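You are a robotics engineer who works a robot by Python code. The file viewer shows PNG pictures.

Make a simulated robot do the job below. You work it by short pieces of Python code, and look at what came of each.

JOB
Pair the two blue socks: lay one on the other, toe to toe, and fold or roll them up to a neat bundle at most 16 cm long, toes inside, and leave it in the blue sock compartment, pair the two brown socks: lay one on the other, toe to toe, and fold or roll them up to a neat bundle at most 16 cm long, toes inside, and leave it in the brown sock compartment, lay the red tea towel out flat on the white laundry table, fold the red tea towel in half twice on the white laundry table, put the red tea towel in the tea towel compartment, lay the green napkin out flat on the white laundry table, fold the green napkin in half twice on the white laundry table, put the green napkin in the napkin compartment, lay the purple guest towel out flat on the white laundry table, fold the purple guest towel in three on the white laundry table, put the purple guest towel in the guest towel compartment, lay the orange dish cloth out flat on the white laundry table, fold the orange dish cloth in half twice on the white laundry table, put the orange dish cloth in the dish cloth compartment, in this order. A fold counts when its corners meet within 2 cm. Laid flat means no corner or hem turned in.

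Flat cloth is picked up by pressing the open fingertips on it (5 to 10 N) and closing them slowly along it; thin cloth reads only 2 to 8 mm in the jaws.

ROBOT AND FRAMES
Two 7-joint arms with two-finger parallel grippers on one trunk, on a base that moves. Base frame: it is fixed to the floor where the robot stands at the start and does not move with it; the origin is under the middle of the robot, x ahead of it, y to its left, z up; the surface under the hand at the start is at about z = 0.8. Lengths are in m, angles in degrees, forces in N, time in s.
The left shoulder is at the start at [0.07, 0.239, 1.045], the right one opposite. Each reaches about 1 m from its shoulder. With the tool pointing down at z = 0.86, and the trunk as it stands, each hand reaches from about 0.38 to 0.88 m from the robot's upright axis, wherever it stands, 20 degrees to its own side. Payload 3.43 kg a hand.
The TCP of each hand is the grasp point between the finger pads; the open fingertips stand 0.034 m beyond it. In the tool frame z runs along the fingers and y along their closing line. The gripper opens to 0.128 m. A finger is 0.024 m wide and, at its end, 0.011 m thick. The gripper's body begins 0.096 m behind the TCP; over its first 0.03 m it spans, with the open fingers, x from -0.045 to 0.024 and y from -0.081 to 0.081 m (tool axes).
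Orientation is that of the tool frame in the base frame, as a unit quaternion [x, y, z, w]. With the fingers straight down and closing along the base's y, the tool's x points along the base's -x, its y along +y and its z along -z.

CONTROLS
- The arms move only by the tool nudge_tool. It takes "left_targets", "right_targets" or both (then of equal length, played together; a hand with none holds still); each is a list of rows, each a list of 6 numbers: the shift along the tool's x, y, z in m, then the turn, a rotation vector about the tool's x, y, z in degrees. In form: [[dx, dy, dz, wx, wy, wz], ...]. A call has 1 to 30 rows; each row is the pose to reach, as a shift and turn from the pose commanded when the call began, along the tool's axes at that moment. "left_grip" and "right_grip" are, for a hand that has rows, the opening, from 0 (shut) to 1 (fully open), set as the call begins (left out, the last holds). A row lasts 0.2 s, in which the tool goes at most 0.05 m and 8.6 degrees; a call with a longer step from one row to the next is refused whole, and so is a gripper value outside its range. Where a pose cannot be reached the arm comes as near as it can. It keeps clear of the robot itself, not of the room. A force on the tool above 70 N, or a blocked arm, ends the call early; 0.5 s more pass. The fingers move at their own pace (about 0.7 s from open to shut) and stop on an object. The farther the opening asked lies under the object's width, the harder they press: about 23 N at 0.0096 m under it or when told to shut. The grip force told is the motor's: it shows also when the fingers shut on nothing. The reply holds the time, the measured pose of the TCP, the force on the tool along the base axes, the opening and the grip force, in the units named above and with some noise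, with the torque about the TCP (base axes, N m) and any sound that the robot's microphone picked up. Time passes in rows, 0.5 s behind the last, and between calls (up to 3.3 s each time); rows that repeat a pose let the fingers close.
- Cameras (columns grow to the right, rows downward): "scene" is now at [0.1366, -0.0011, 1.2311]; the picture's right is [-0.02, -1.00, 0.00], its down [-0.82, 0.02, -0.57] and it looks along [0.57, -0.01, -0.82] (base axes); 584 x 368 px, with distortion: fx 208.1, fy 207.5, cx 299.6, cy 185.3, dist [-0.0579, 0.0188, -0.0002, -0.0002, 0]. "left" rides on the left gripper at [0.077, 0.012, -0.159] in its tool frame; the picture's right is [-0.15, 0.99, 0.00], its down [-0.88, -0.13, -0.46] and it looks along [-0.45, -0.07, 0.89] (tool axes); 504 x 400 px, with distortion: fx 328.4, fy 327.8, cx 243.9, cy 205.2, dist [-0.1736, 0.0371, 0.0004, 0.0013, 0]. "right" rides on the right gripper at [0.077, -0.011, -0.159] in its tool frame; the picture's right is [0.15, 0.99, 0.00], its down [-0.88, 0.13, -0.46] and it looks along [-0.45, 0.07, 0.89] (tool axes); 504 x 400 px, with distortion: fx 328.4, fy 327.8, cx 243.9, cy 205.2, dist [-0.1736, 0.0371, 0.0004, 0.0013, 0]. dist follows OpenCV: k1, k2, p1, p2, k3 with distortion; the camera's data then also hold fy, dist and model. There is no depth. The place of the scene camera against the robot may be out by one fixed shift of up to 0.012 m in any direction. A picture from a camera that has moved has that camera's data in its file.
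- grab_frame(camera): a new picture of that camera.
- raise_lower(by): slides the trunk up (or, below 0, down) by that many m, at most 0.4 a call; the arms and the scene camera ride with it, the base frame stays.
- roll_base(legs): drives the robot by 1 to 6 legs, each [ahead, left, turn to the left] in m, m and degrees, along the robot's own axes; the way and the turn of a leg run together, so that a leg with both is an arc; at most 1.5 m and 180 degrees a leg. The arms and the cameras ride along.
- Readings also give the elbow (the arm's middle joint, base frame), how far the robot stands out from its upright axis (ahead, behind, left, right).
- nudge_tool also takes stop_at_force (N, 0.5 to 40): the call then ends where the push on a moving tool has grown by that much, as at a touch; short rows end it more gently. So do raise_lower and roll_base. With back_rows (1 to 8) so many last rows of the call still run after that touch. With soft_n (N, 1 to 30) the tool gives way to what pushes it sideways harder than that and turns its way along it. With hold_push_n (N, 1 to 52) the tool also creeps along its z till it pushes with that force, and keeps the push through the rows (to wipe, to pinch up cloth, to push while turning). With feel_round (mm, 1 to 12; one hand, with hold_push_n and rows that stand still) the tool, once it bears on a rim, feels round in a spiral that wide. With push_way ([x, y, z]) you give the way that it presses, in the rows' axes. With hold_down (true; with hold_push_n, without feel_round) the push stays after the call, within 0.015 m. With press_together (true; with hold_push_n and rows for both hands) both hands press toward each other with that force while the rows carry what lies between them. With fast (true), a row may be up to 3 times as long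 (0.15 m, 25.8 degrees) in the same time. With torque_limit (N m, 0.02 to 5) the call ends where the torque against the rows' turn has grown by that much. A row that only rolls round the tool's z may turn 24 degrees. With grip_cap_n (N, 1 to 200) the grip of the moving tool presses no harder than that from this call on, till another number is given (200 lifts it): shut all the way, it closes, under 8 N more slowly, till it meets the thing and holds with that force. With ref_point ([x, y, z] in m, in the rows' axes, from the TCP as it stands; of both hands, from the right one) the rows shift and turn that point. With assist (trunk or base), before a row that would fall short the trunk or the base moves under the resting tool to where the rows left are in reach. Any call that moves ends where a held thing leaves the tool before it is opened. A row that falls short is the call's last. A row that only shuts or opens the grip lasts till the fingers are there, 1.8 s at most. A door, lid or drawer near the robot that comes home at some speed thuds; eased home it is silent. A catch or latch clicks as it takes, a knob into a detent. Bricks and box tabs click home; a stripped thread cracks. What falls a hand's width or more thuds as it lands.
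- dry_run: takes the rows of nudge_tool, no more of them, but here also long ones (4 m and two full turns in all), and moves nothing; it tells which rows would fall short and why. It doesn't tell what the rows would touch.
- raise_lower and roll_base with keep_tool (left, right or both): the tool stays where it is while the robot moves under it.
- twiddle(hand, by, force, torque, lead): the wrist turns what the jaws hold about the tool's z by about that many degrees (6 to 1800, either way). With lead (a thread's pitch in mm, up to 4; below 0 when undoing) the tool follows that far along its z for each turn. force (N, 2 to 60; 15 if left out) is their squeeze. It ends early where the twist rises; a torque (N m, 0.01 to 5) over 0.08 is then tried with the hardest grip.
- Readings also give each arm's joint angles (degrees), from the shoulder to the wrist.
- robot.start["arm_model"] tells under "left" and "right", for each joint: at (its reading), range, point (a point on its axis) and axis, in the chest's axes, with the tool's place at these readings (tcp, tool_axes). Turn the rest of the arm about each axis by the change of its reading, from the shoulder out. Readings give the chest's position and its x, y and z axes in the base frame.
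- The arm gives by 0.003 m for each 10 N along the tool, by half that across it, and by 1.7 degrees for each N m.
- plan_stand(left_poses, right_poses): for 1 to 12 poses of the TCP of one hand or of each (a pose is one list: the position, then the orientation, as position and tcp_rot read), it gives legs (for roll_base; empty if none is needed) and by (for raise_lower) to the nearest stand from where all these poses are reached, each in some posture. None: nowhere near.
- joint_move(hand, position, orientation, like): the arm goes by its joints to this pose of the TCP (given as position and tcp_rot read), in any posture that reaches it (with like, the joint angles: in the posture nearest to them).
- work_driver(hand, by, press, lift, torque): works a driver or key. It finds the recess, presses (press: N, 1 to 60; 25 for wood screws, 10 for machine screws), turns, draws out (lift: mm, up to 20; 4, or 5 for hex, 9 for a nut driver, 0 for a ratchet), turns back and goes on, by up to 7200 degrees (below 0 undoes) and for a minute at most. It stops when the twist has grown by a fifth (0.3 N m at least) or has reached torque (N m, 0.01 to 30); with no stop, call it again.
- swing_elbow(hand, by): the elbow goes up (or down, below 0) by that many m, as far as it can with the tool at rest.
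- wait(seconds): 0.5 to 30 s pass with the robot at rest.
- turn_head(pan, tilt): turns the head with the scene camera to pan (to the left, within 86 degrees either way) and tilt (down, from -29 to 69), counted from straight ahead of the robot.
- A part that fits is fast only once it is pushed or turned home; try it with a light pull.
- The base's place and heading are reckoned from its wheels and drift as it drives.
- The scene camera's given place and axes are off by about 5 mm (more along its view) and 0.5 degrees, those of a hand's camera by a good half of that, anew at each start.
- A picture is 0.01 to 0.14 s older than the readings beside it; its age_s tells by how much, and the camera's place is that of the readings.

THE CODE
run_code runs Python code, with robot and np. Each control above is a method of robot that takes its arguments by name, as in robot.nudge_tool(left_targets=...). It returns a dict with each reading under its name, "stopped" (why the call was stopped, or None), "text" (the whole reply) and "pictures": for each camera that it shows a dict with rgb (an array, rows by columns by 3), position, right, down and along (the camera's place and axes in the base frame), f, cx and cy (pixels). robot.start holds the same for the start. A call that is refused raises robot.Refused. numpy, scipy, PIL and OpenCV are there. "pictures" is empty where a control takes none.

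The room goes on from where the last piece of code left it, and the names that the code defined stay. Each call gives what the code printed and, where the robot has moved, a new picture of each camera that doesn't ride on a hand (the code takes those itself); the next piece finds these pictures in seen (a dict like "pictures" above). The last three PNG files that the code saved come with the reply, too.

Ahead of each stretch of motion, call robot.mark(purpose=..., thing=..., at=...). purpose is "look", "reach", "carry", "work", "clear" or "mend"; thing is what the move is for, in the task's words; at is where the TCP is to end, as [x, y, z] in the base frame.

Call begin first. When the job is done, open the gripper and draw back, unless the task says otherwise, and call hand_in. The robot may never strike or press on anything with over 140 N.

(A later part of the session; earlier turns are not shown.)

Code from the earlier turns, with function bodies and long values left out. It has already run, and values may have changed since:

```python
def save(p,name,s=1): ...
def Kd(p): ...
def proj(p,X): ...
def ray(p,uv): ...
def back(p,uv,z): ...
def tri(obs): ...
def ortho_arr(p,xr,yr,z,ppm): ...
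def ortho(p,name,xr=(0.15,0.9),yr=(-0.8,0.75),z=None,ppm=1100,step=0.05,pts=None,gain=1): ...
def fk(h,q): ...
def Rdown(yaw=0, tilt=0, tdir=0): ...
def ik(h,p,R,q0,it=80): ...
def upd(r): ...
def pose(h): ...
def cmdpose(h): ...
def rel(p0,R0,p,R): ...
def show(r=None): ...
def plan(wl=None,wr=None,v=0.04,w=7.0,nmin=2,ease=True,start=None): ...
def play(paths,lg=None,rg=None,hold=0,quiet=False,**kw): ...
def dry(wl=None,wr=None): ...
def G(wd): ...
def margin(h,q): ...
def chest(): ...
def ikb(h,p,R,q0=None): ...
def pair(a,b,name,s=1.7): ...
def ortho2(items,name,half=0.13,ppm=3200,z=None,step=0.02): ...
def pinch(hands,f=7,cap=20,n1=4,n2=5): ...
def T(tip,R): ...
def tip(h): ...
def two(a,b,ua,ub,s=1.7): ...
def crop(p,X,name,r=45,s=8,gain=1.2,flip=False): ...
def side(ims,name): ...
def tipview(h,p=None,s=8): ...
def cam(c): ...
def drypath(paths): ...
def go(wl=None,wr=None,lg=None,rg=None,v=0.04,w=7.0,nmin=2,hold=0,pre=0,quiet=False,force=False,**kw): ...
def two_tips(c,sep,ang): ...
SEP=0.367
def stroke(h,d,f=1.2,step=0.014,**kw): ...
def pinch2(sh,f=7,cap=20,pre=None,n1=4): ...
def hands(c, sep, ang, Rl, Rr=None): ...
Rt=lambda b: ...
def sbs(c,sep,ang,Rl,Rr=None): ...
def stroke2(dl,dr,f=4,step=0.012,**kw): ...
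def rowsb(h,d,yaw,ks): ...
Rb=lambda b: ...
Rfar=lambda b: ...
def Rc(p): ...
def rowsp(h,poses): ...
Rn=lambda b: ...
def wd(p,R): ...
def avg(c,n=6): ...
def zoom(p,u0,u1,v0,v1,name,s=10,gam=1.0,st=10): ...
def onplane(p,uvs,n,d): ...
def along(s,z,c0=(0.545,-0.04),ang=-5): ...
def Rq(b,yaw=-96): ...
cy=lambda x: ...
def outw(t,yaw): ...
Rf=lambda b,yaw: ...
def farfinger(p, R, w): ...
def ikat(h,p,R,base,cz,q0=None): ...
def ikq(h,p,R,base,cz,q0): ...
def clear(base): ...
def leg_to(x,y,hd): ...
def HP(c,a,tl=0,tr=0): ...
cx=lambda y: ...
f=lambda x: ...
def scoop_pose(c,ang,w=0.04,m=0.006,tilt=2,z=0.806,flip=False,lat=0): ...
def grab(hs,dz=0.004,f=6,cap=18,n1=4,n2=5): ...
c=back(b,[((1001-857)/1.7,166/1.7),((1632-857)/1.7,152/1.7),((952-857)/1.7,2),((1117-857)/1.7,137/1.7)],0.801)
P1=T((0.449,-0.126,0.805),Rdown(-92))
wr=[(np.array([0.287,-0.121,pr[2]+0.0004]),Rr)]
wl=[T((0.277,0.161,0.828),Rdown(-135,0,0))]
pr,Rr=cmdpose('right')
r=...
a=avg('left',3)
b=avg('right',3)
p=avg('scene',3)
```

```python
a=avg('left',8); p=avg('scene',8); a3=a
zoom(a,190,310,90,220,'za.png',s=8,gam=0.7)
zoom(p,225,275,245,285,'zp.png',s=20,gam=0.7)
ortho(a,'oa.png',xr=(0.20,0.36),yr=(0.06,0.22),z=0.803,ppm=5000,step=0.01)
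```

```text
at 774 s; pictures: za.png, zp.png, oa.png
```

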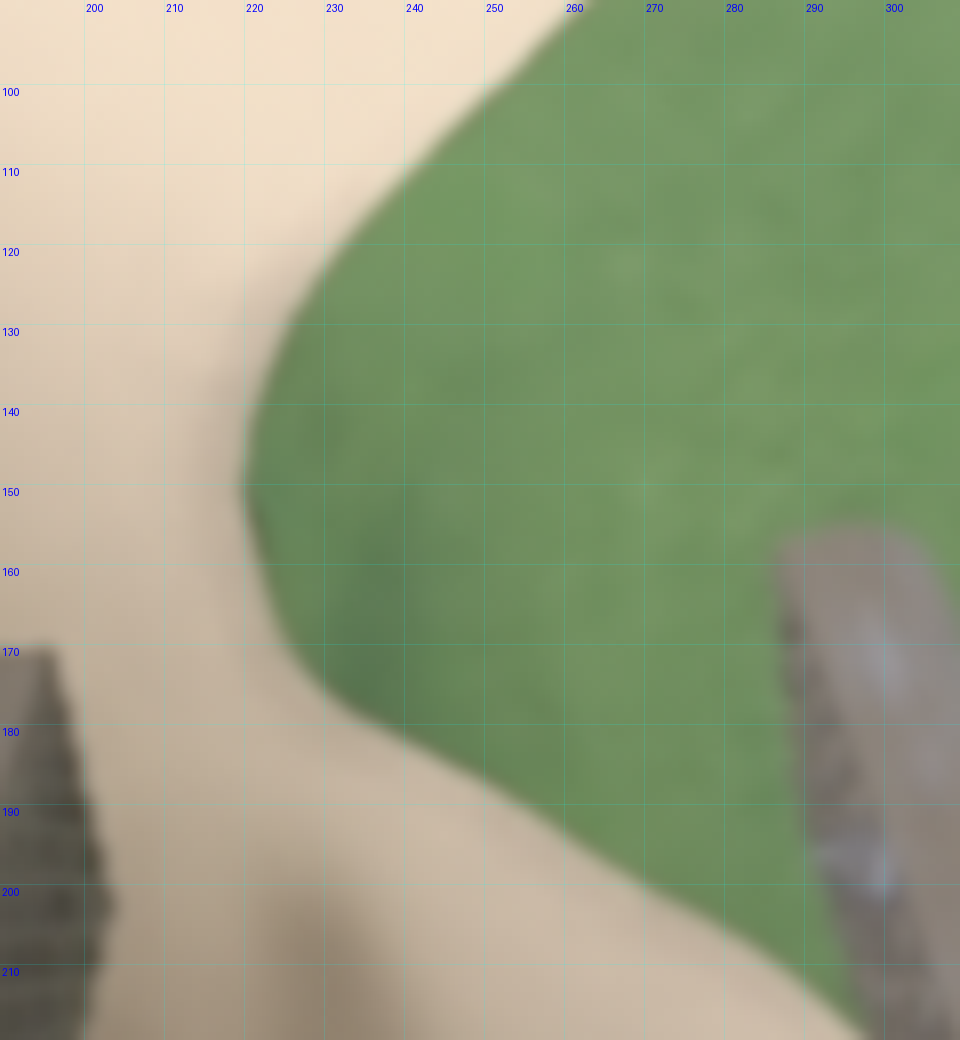

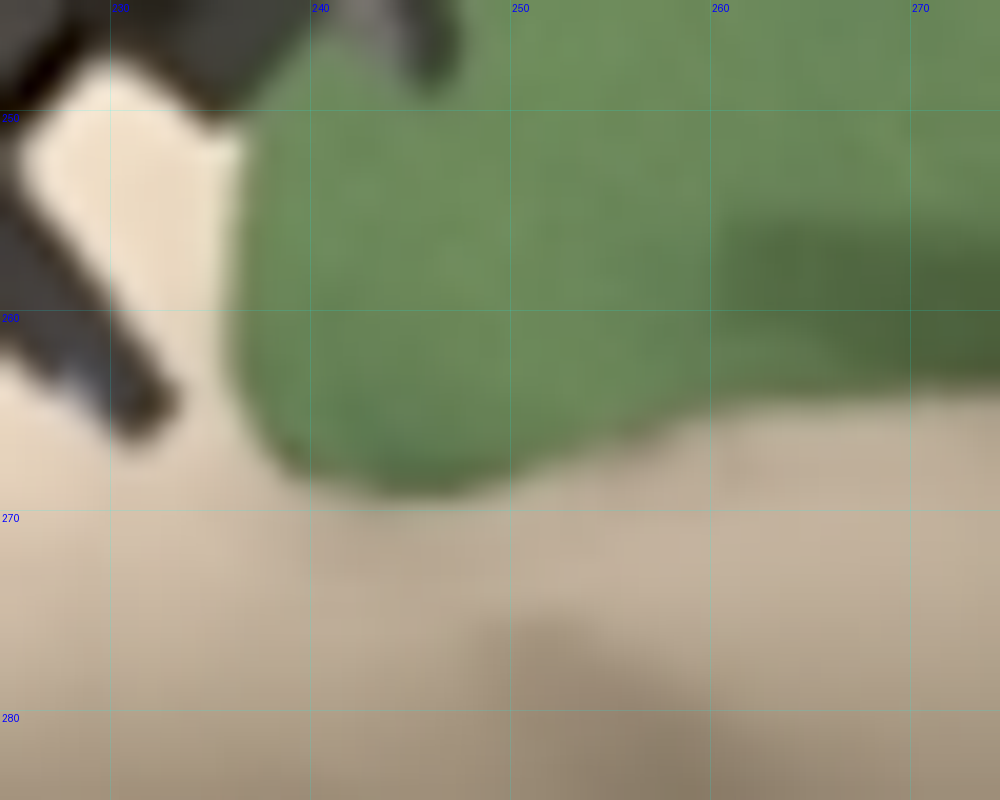

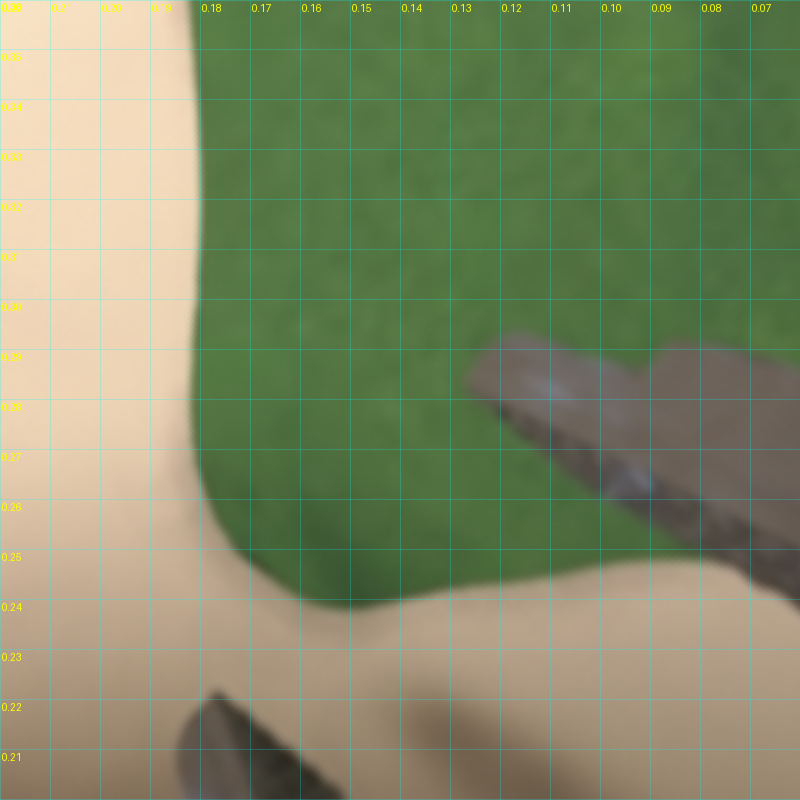

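```python
P=T((0.243,0.158,0.826),Rdown(-135,32,-135))
robot.mark(purpose='mend',thing='green napkin corner',at=list(P[0]))
r=go([P],None,v=0.03)
a=avg('left',8); a4=a
zoom(a,180,320,110,230,'za.png',s=8,gam=0.7)
```

```text
t 775.8 stopped: None | chest [-0.0789, -0.0055, 1.354] base [-0.0835, -0.0085, -6.4]
  left [0.2568, 0.1715, 0.8544] q [0.888, 0.368, -0.252, 0.109] F [-0.1, -0.4, 0.2] w 0.0546 gf 0.1 J [43.2, 59.1, -84.9, 120.4, 82.5, -60.4, -75.1]
  right [0.298, -0.122, 0.9029] q [0.719, 0.695, -0.001, 0.002] F [0.0, -0.4, 0.1] w 0.004 gf 0.0 J [48.2, 27.3, -80.7, 125.3, -127.1, 101.4, -3.3]
  >> left joints allow a turn about the tool's z of: [90.0, -250.0]
at 776 s; pictures: scene, za.png
```

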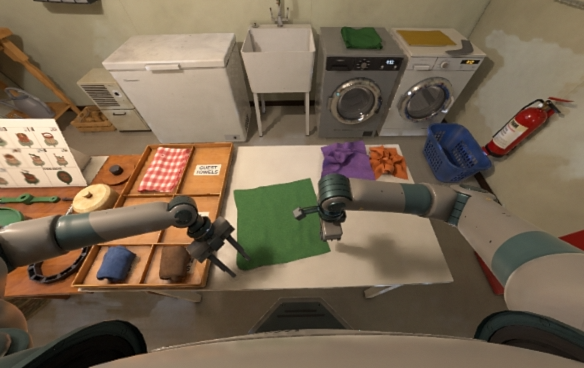

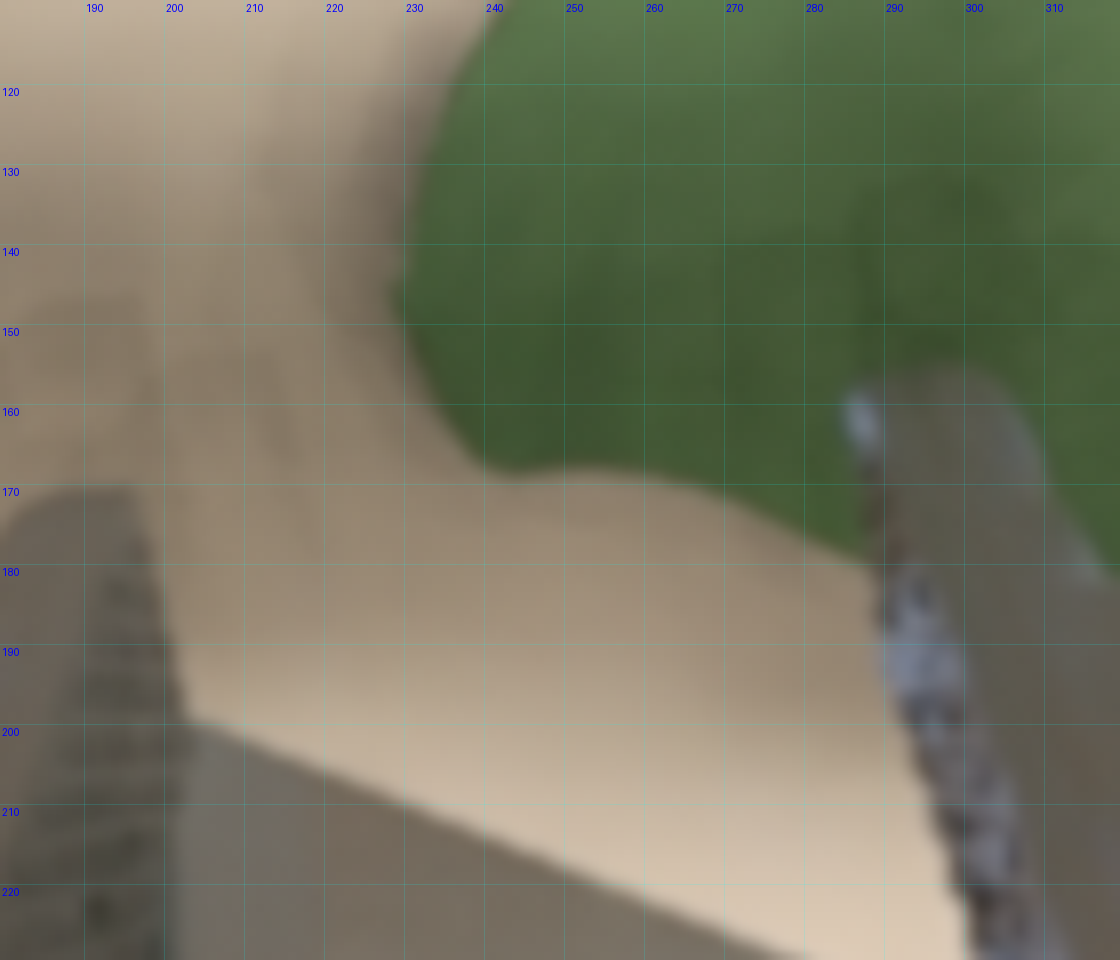

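```python
print(tri([(a4,(228,145)),(a3,(219.5,150))]), back(a4,[(228,145)],0.801))
print(tri([(a4,(243,169)),(a3,(229,175))]))
print(tri([(a4,(234,125)),(a3,(224,131))]))
zoom(a4,210,270,115,180,'za.png',s=16,gam=0.5)
```

```text
(array([0.2516, 0.1739, 0.808 ]), [0.0, 0.0]) [[0.2456 0.169  0.801 ]]
(array([0.2415, 0.1544, 0.8122]), [0.0, 0.0])
(array([0.2666, 0.1811, 0.8077]), [0.0005, 0.0005])
at 776 s; pictures: za.png
```

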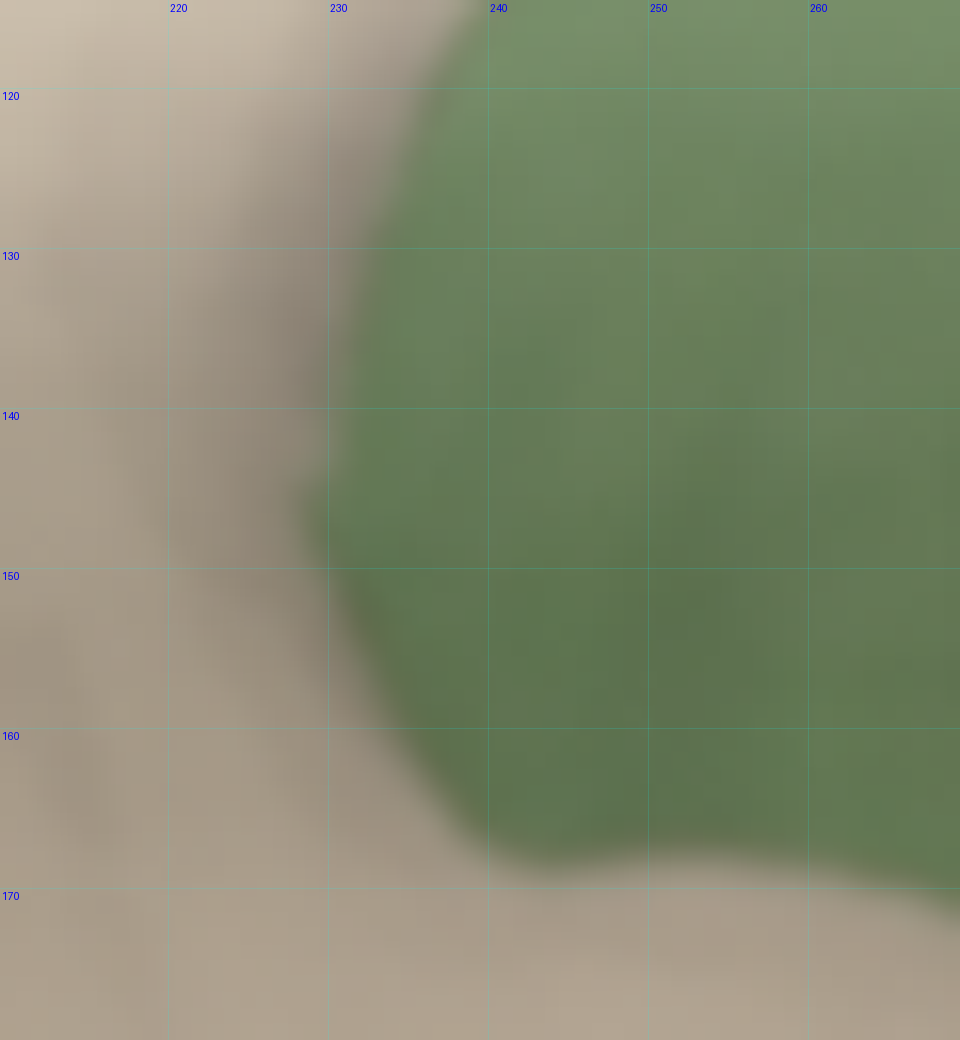

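```python
di=np.array([0.7071,-0.7071]); rc=np.array([0.2545,0.167])
def Pp(s,z): 
    c=rc+di*(0.033+s); return T((c[0],c[1],z),Rdown(-135,2,-45))
robot.mark(purpose='mend',thing='green napkin corner',at=list(Pp(0.005,0.801)[0]))
r=go([T((0.262,0.15,0.836),Rdown(-135,15,-135)),Pp(-0.001,0.822),Pp(0.001,0.812),Pp(0.006,0.805)],None,v=0.015,quiet=True)
r=robot.nudge_tool(left_targets=[[0,0,0.003,0,0,0]]*5,hold_push_n=7); upd(r); show(r); print(r['left_torque'])
a=avg('left',4); zoom(a,140,300,110,240,'za.png',s=7,gam=0.7)
```

```text
t 778.7 stopped: None | chest [-0.0801, -0.0048, 1.3533] base [-0.0835, -0.0085, -6.4]
  left [0.2817, 0.1407, 0.8362] q [0.924, 0.382, 0.004, 0.013] F [0.4, -0.2, 6.7] w 0.0545 gf 0.1 J [44.5, 45.6, -91.1, 130.0, 42.8, -84.3, -41.8]
  right [0.2978, -0.1226, 0.9026] q [0.719, 0.695, -0.001, 0.002] F [0.2, -0.1, 0.0] w 0.004 gf 0.0 J [48.2, 27.3, -80.7, 125.3, -127.1, 101.3, -3.4]
  >> left joints allow a turn about the tool's z of: [160.0, -260.0]
[0.15, 0.14, 0.01]
at 779 s; pictures: scene, za.png
```

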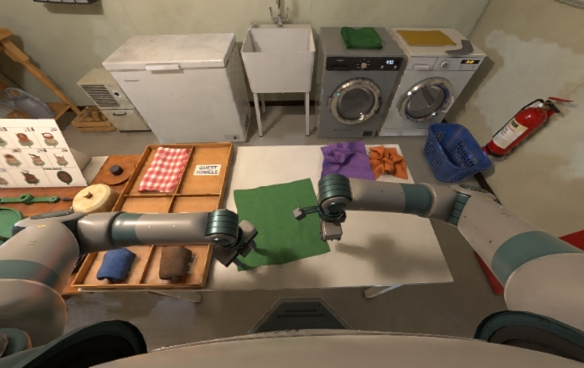

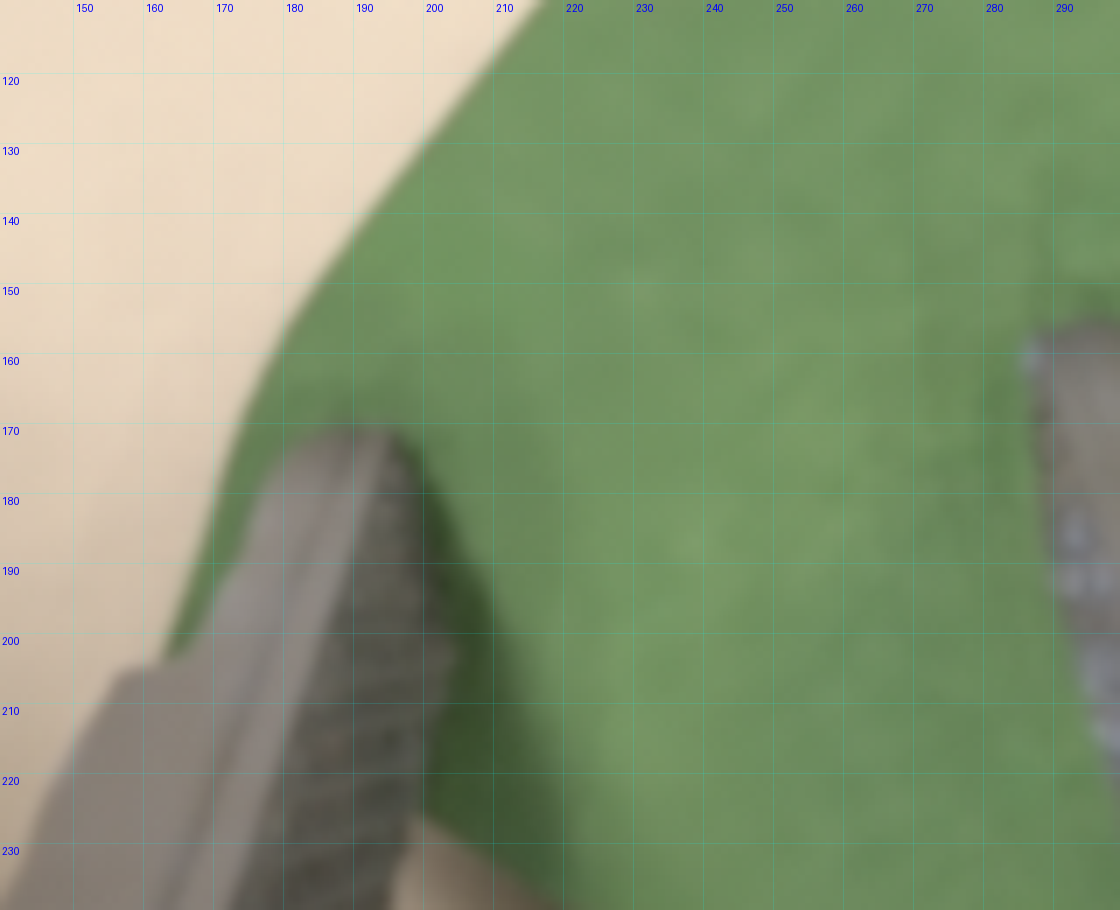

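```python
robot.mark(purpose='clear',thing='green napkin corner',at=[0.28,0.13,0.91])
r=go([Pp(0.006,0.825),T((0.275,0.135,0.875),Rdown(-115))],None,lg=G(0.046),v=0.03)
a=avg('left',6); b=avg('right',4); p=avg('scene',6); a5=a
zoom(a,150,330,70,220,'za.png',s=7,gam=0.7)
ortho(p,'o.png',xr=(0.18,0.7),yr=(-0.25,0.27),z=0.803,ppm=1700,step=0.05,gain=1.2)
```

```text
t 780.3 stopped: None | chest [-0.0797, -0.0048, 1.353] base [-0.0835, -0.0085, -6.4]
  left [0.2738, 0.1359, 0.9079] q [0.842, 0.539, 0.002, 0.002] F [0.3, -0.1, 0.1] w 0.0468 gf 0.1 J [46.2, 44.5, -83.3, 138.7, 50.6, -96.3, -18.3]
  right [0.298, -0.1224, 0.9028] q [0.719, 0.695, -0.001, 0.002] F [-1.0, 0.6, -0.5] w 0.004 gf 0.0 J [48.2, 27.3, -80.7, 125.3, -127.1, 101.4, -3.3]
  >> left joints allow a turn about the tool's z of: [190.0, -210.0]
at 780 s; pictures: scene, za.png, o.png
```

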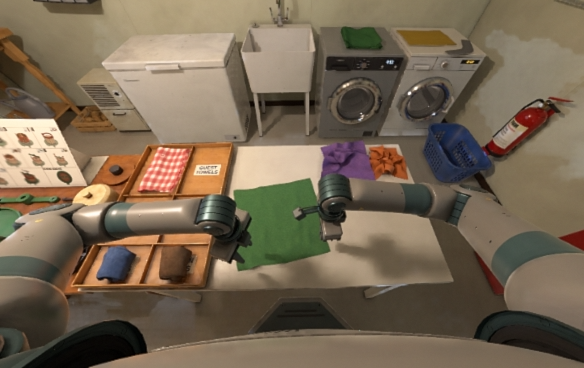

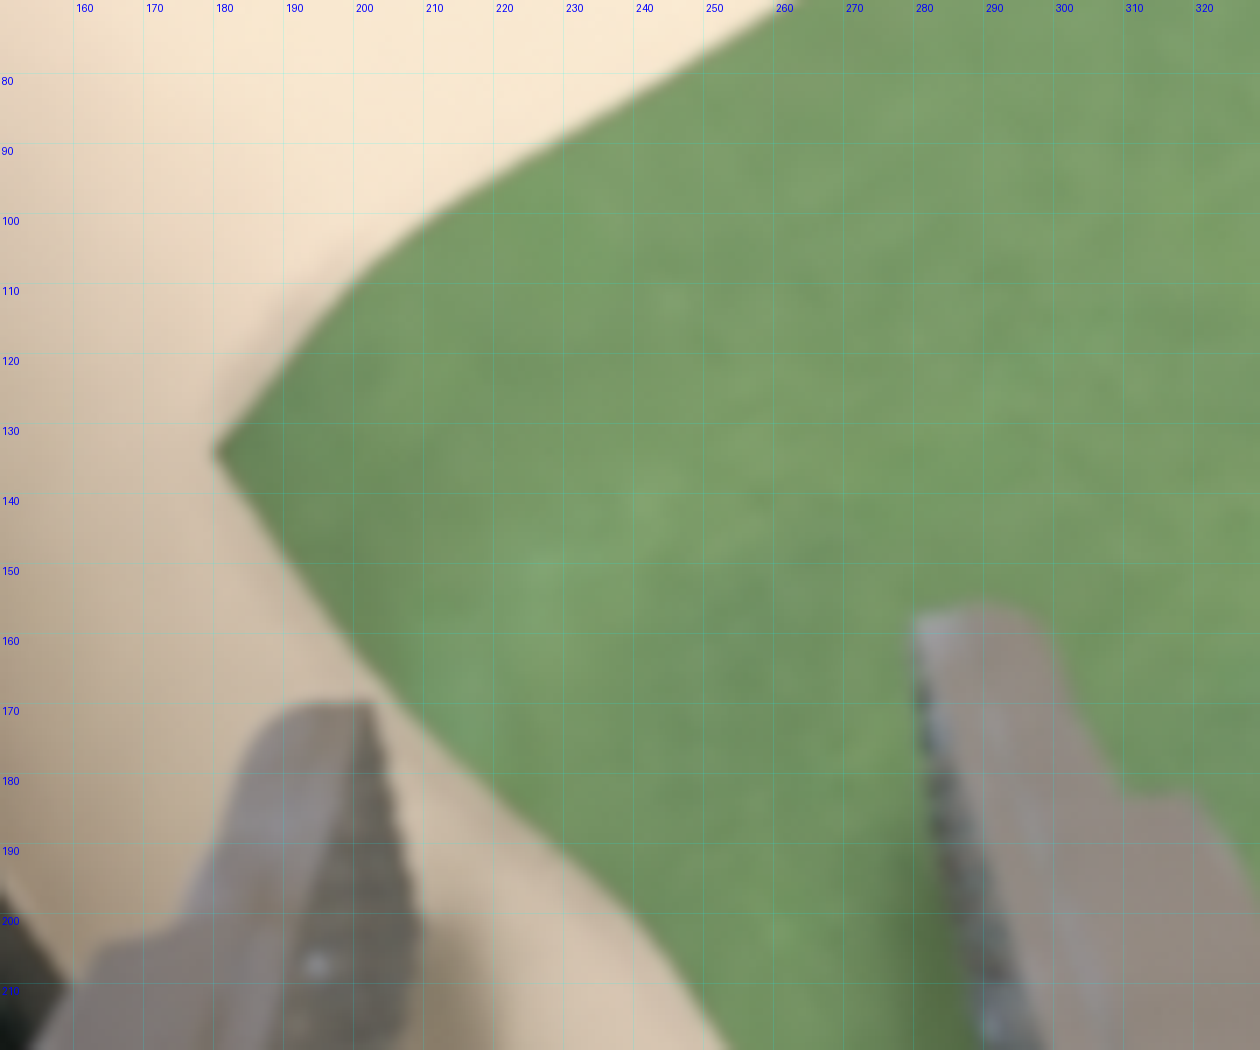

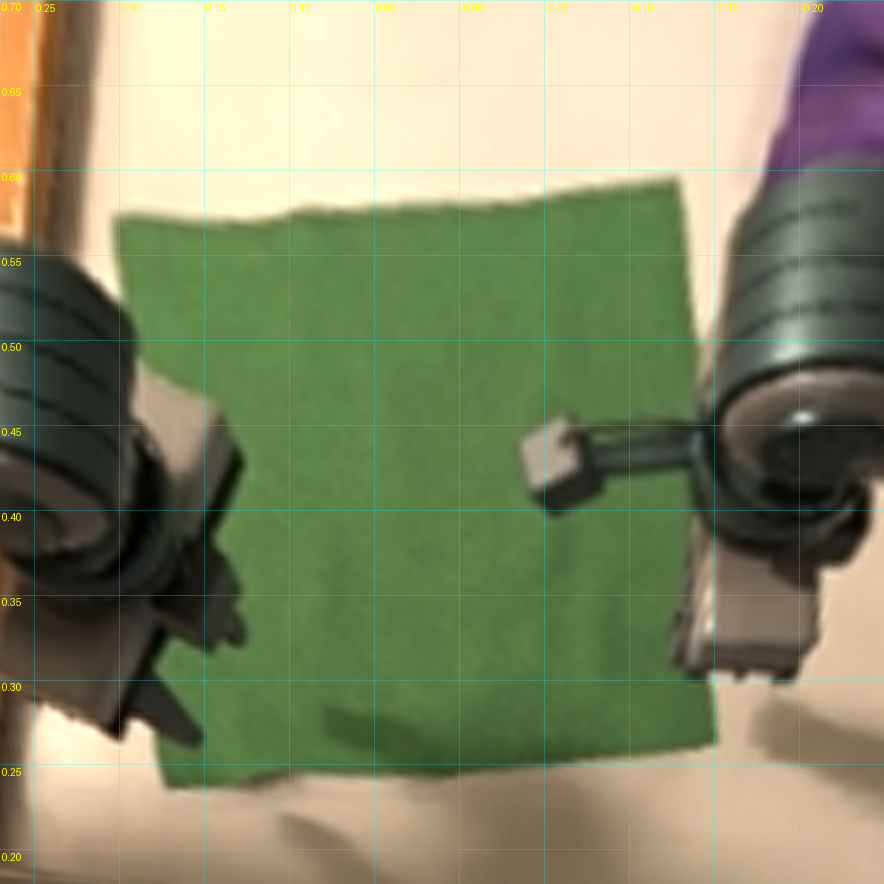

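```python
wl=[T((0.405,0.152,0.895),Rdown(-86))]; wr=[T((0.425,-0.105,0.895),Rdown(-86))]
robot.mark(purpose='reach',thing='green napkin',at=list(wl[-1][0]))
r=go(wl,wr,lg=G(0.046),rg=G(0.046),v=0.04)
a=avg('left',4); b=avg('right',4); p=avg('scene',4); a6,b6,p6=a,b,p
pair(a,b,'hands.png')
def mask_green(p):
    im=np.asarray(p['rgb']).astype(float); return (im[...,1]>im[...,0]*1.12)&(im[...,1]>im[...,2]*1.12)
ortho(a,'oa.png',xr=(0.2,0.62),yr=(0.02,0.24),z=0.801,ppm=2400,step=0.02)
ortho(b,'ob.png',xr=(0.2,0.62),yr=(-0.22,0.0),z=0.801,ppm=2400,step=0.02)
```

```text
t 782.1 stopped: None | chest [-0.0778, -0.0053, 1.3546] base [-0.0835, -0.0085, -6.4]
  left [0.4048, 0.1516, 0.9297] q [0.682, 0.731, -0.002, 0.001] F [-0.7, -0.5, -0.4] w 0.0468 gf 0.1 J [51.0, 45.0, -72.0, 121.9, 61.5, -94.3, -8.3]
  right [0.4238, -0.1061, 0.9312] q [0.683, 0.73, 0.0, -0.002] F [0.5, -0.2, 0.3] w 0.046 gf 0.0 J [57.6, 21.6, -77.3, 106.1, -119.0, 97.5, -21.2]
  >> left joints allow a turn about the tool's z of: [170.0, -190.0] / right joints allow a turn about the tool's z of: [200.0, -160.0]
at 782 s; pictures: scene, hands.png, oa.png, ob.png
```

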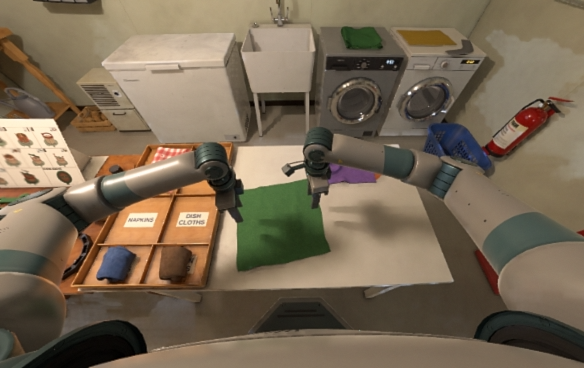

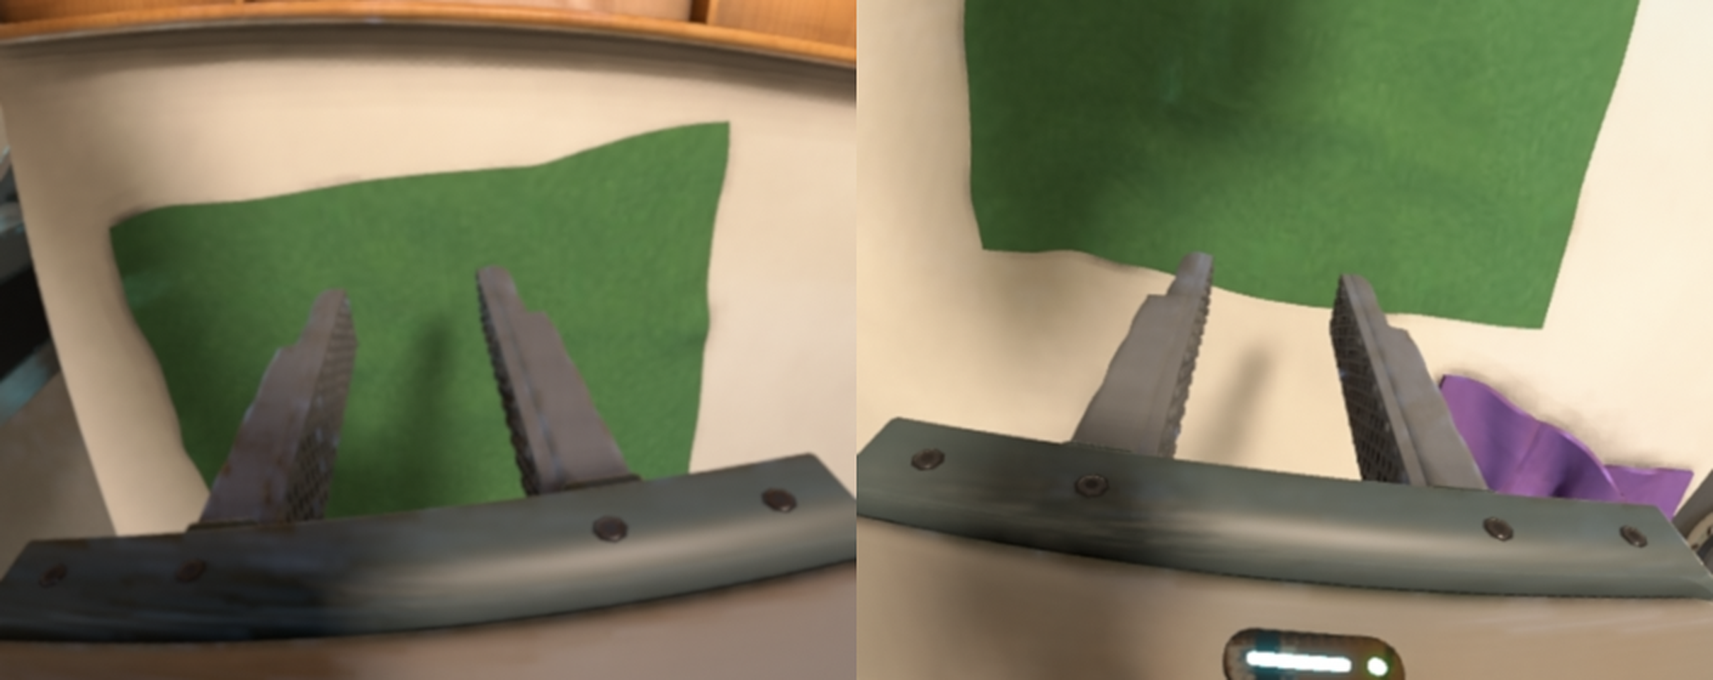

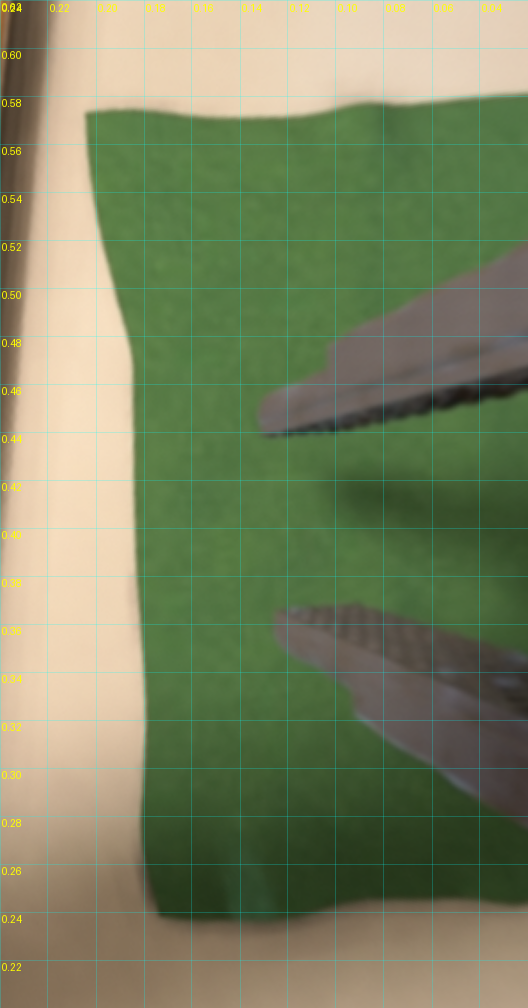

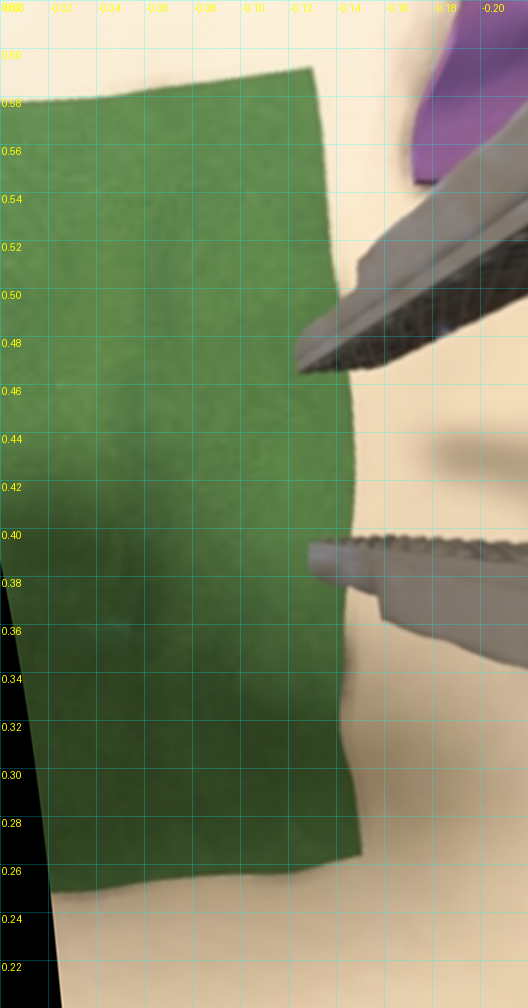

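```python
PL=T((0.408,0.149,0.805),Rdown(-85.7)); PR=T((0.4275,-0.112,0.805),Rdown(-85.7))
robot.mark(purpose='reach',thing='green napkin',at=list(PL[0]))
r=go([PL],[PR],v=0.03,quiet=True)
def press(hs,dz=0.004,f=7,n=4):
    r=robot.nudge_tool(hold_push_n=f,**{h+'_targets':[[0,0,dz,0,0,0]]*n for h in hs}); upd(r)
    for h in hs:
        F=np.array(r[h+'_contact_force']); Tq=np.array(r[h+'_torque']); Fm=np.array(r[h+'_mean force'])
        # contact point offset (horizontal) assuming it is 0.034 below the TCP
        cxo=-(Tq[1]+0.034*F[0])/max(F[2],1); cyo=(Tq[0]-0.034*F[1])/max(F[2],1)
        print(h,np.round(r[h+'_position'],4),'F',F,'mean',Fm,'tq',Tq,'centre of pressure',round(cxo,4),round(cyo,4),'zaxis',np.round(pose(h)[1][:,2],4))
    return r
r=press(['left','right'])
```

```text
left [0.4072 0.149  0.8349] F [-0.8 -0.3  8.3] mean [-0.21  0.73  9.2 ] tq [ 0.04  0.02 -0.03] centre of pressure 0.0009 0.006 zaxis [ 0.0027  0.0029 -1.    ]
right [ 0.4283 -0.1093  0.8338] F [-0.5 -0.8  9.4] mean [ 0.21 -0.65 10.41] tq [-0.07  0.13  0.  ] centre of pressure -0.012 -0.0046 zaxis [ 0.0015 -0.0014 -1.    ]
at 785 s; pictures: scene
```

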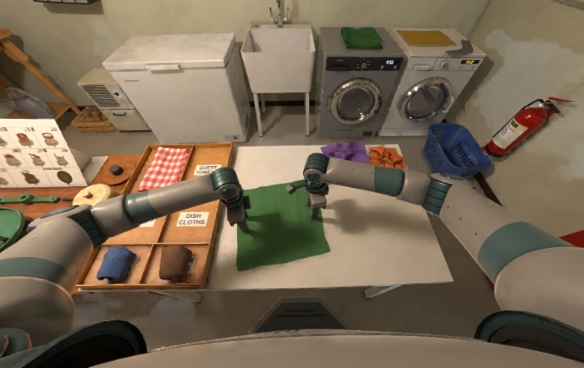

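```python
def shut(hs,f=7,cap=18,n=5):
    a_={h+'_targets':[[0,0,0,0,0,0]]*n for h in hs}; a_.update({h+'_grip':0 for h in hs})
    r=robot.nudge_tool(hold_push_n=f,grip_cap_n=cap,**a_); upd(r); show(r); return r
robot.mark(purpose='work',thing='green napkin',at=list(PL[0]))
r=shut(['left','right'],f=8)
a=avg('left',3); b=avg('right',3); p=avg('scene',6); p7=p
pair(a,b,'hands.png')
ortho(p,'o.png',xr=(0.2,0.62),yr=(-0.2,0.25),z=0.802,ppm=2200,step=0.02,gain=1.2)
ortho(p6,'o0.png',xr=(0.2,0.62),yr=(-0.2,0.25),z=0.802,ppm=2200,step=0.02,gain=1.2)
```

```text
t 787.5 stopped: None | chest [-0.0796, -0.0051, 1.3539] base [-0.0835, -0.0085, -6.4]
  left [0.4067, 0.1488, 0.8349] q [0.681, 0.732, 0.0, -0.001] F [-1.2, 0.6, 7.3] w 0.0023 gf 22.6 J [44.2, 42.3, -75.6, 111.9, 52.7, -85.7, -12.6]
  right [0.4275, -0.1093, 0.8348] q [0.678, 0.735, 0.0, 0.002] F [0.3, -0.3, 7.3] w 0.0018 gf 22.7 J [52.1, 20.9, -81.9, 96.6, -125.9, 87.8, -27.2]
  >> left joints allow a turn about the tool's z of: [190.0, -220.0] / right joints allow a turn about the tool's z of: [230.0, -160.0]
at 788 s; pictures: scene, hands.png, o.png, o0.png
```

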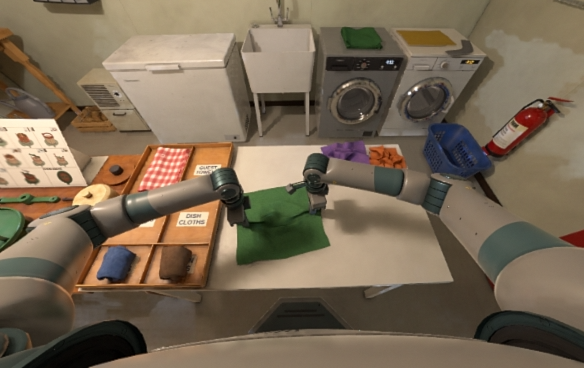

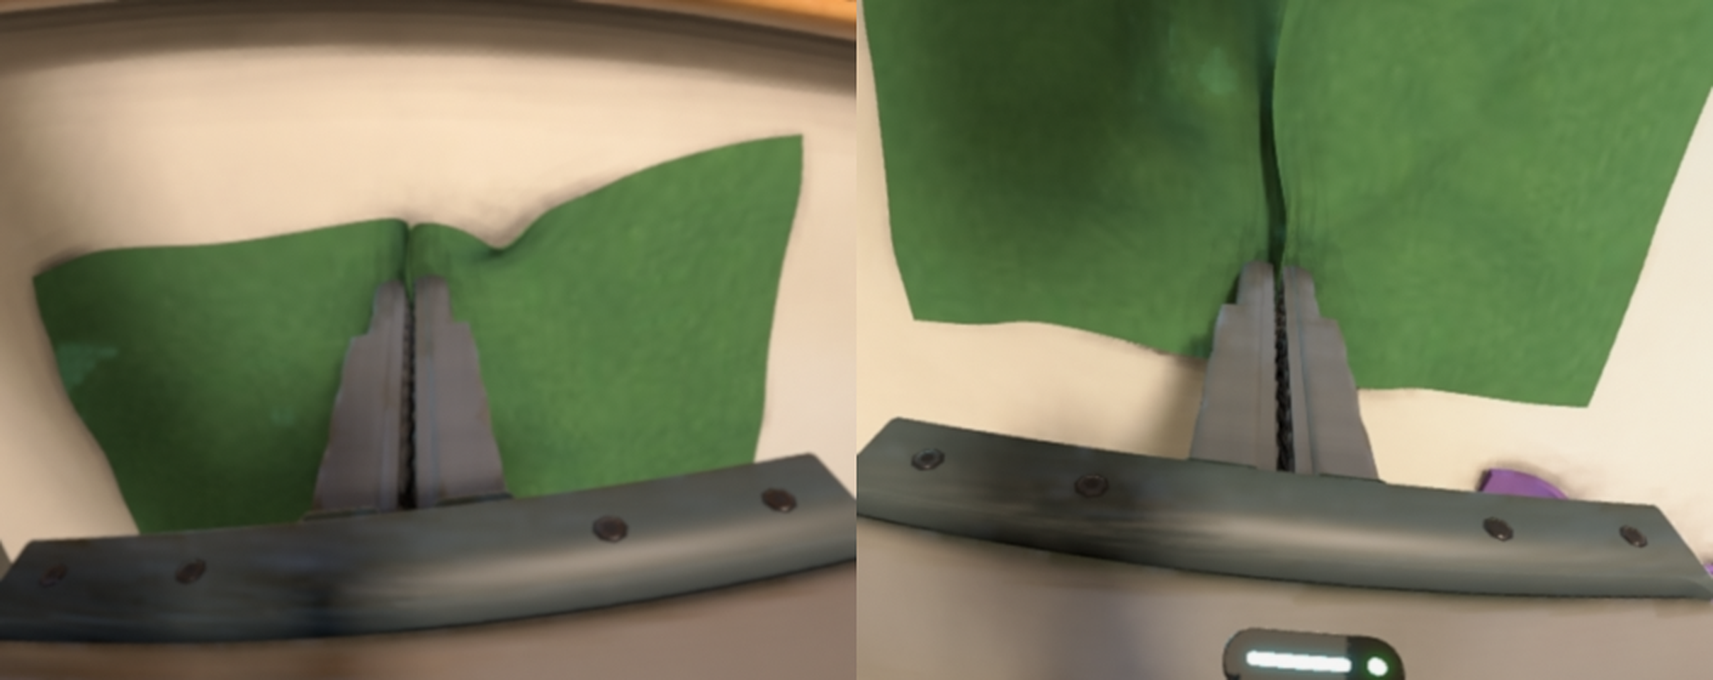

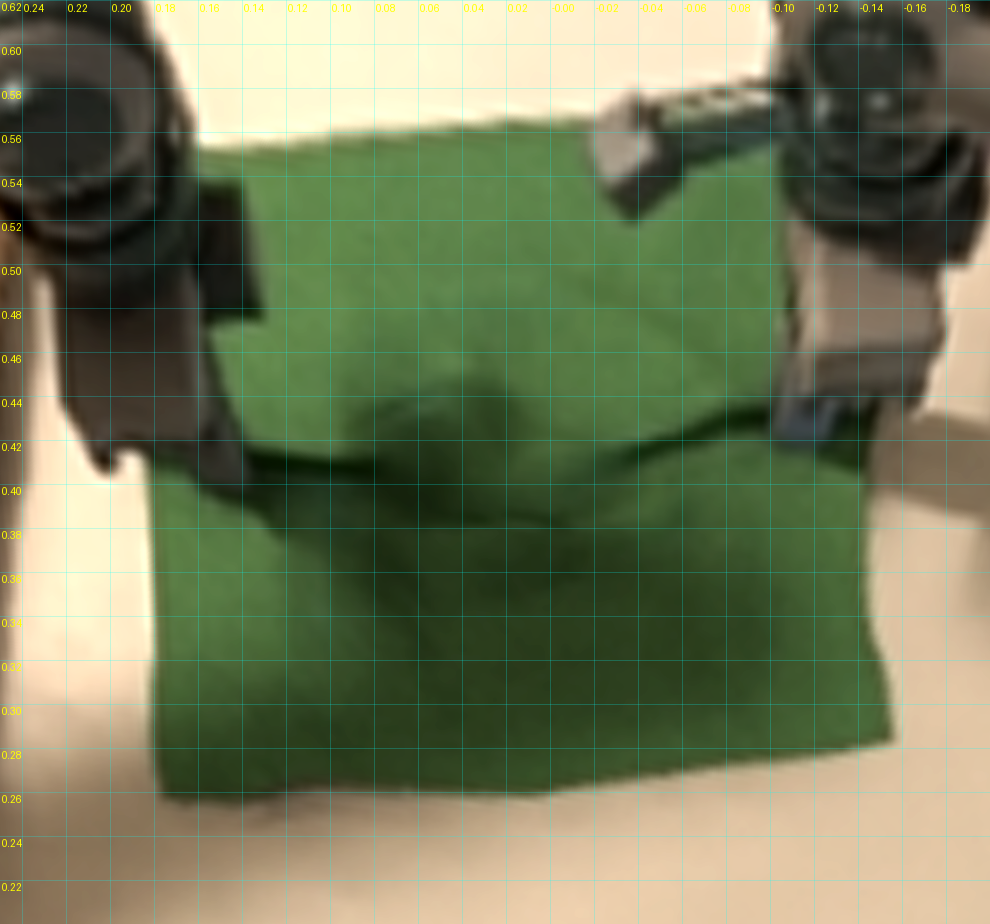

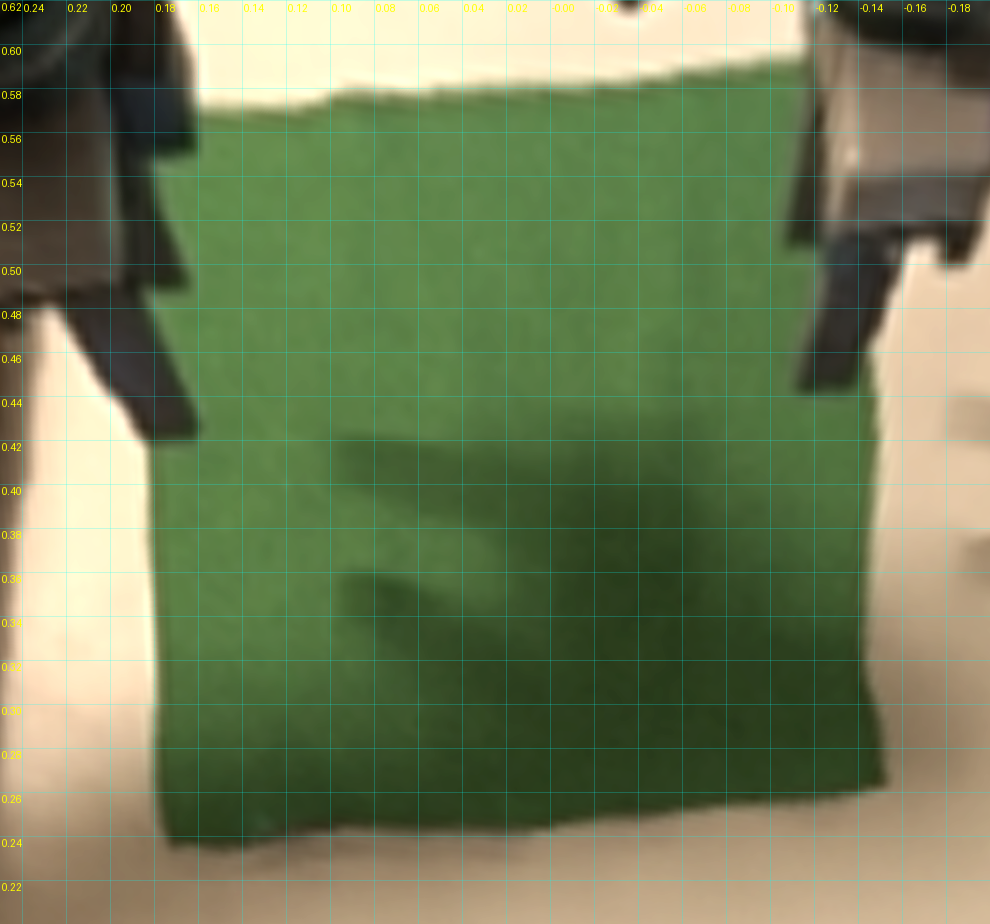

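```python
print(back(a,[(34/1.7,277/1.7),(803/1.7,134/1.7)],0.801), back(b,[((914-857)/1.7,320/1.7),((1588-857)/1.7,407/1.7)],0.801))
sep=np.linalg.norm((pose('left')[0]-pose('right')[0])[:2]); print(sep)
def SB(c,ang,tilt=0,s=None,tdir=None):
    "side by side tips; ang = heading of the closing line"
    s=s or SEP
    n=np.array([-np.sin(np.radians(ang)),np.cos(np.radians(ang)),0]); c=np.array(c,float)
    R=Rdown(ang-90,tilt,ang if tdir is None else tdir)
    return T(c+n*s/2,R),T(c-n*s/2,R)
SEP=sep+0.002
W=[SB((0.417,0.02,0.86),4.5),SB((0.44,0.015,0.93),2),SB((0.49,0.0,0.975),-2)]
robot.mark(purpose='work',thing='green napkin',at=list(W[-1][0][0]))
r=go([w[0] for w in W],[w[1] for w in W],v=0.025)
a=avg('left',4); b=avg('right',4); p=avg('scene',6)
pair(a,b,'hands.png'); zoom(p,210,360,140,240,'z.png',s=8,gam=0.7)
```

```text
[[0.2588 0.1746 0.801 ]
 [0.5532 0.2078 0.801 ]] [[ 0.2843 -0.1556  0.801 ]
 [ 0.5758 -0.1324  0.801 ]]
0.25893676834316137
t 790.0 stopped: None | chest [-0.0772, -0.0057, 1.3555] base [-0.0835, -0.0085, -6.4]
  left [0.4958, 0.1307, 1.0082] q [0.717, 0.697, 0.001, 0.001] F [1.0, -0.5, 0.1] w 0.0023 gf 22.9 J [61.5, 39.5, -67.9, 110.2, 70.1, -99.9, -20.5]
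  right [0.4857, -0.1329, 1.0076] q [0.722, 0.692, 0.0, -0.002] F [0.1, -0.1, 0.3] w 0.0018 gf 22.7 J [67.5, 22.7, -75.4, 100.3, -109.7, 98.5, -20.7]
  >> left joints allow a turn about the tool's z of: [150.0, -200.0] / right joints allow a turn about the tool's z of: [200.0, -150.0]
at 792 s; pictures: scene, hands.png, z.png
```

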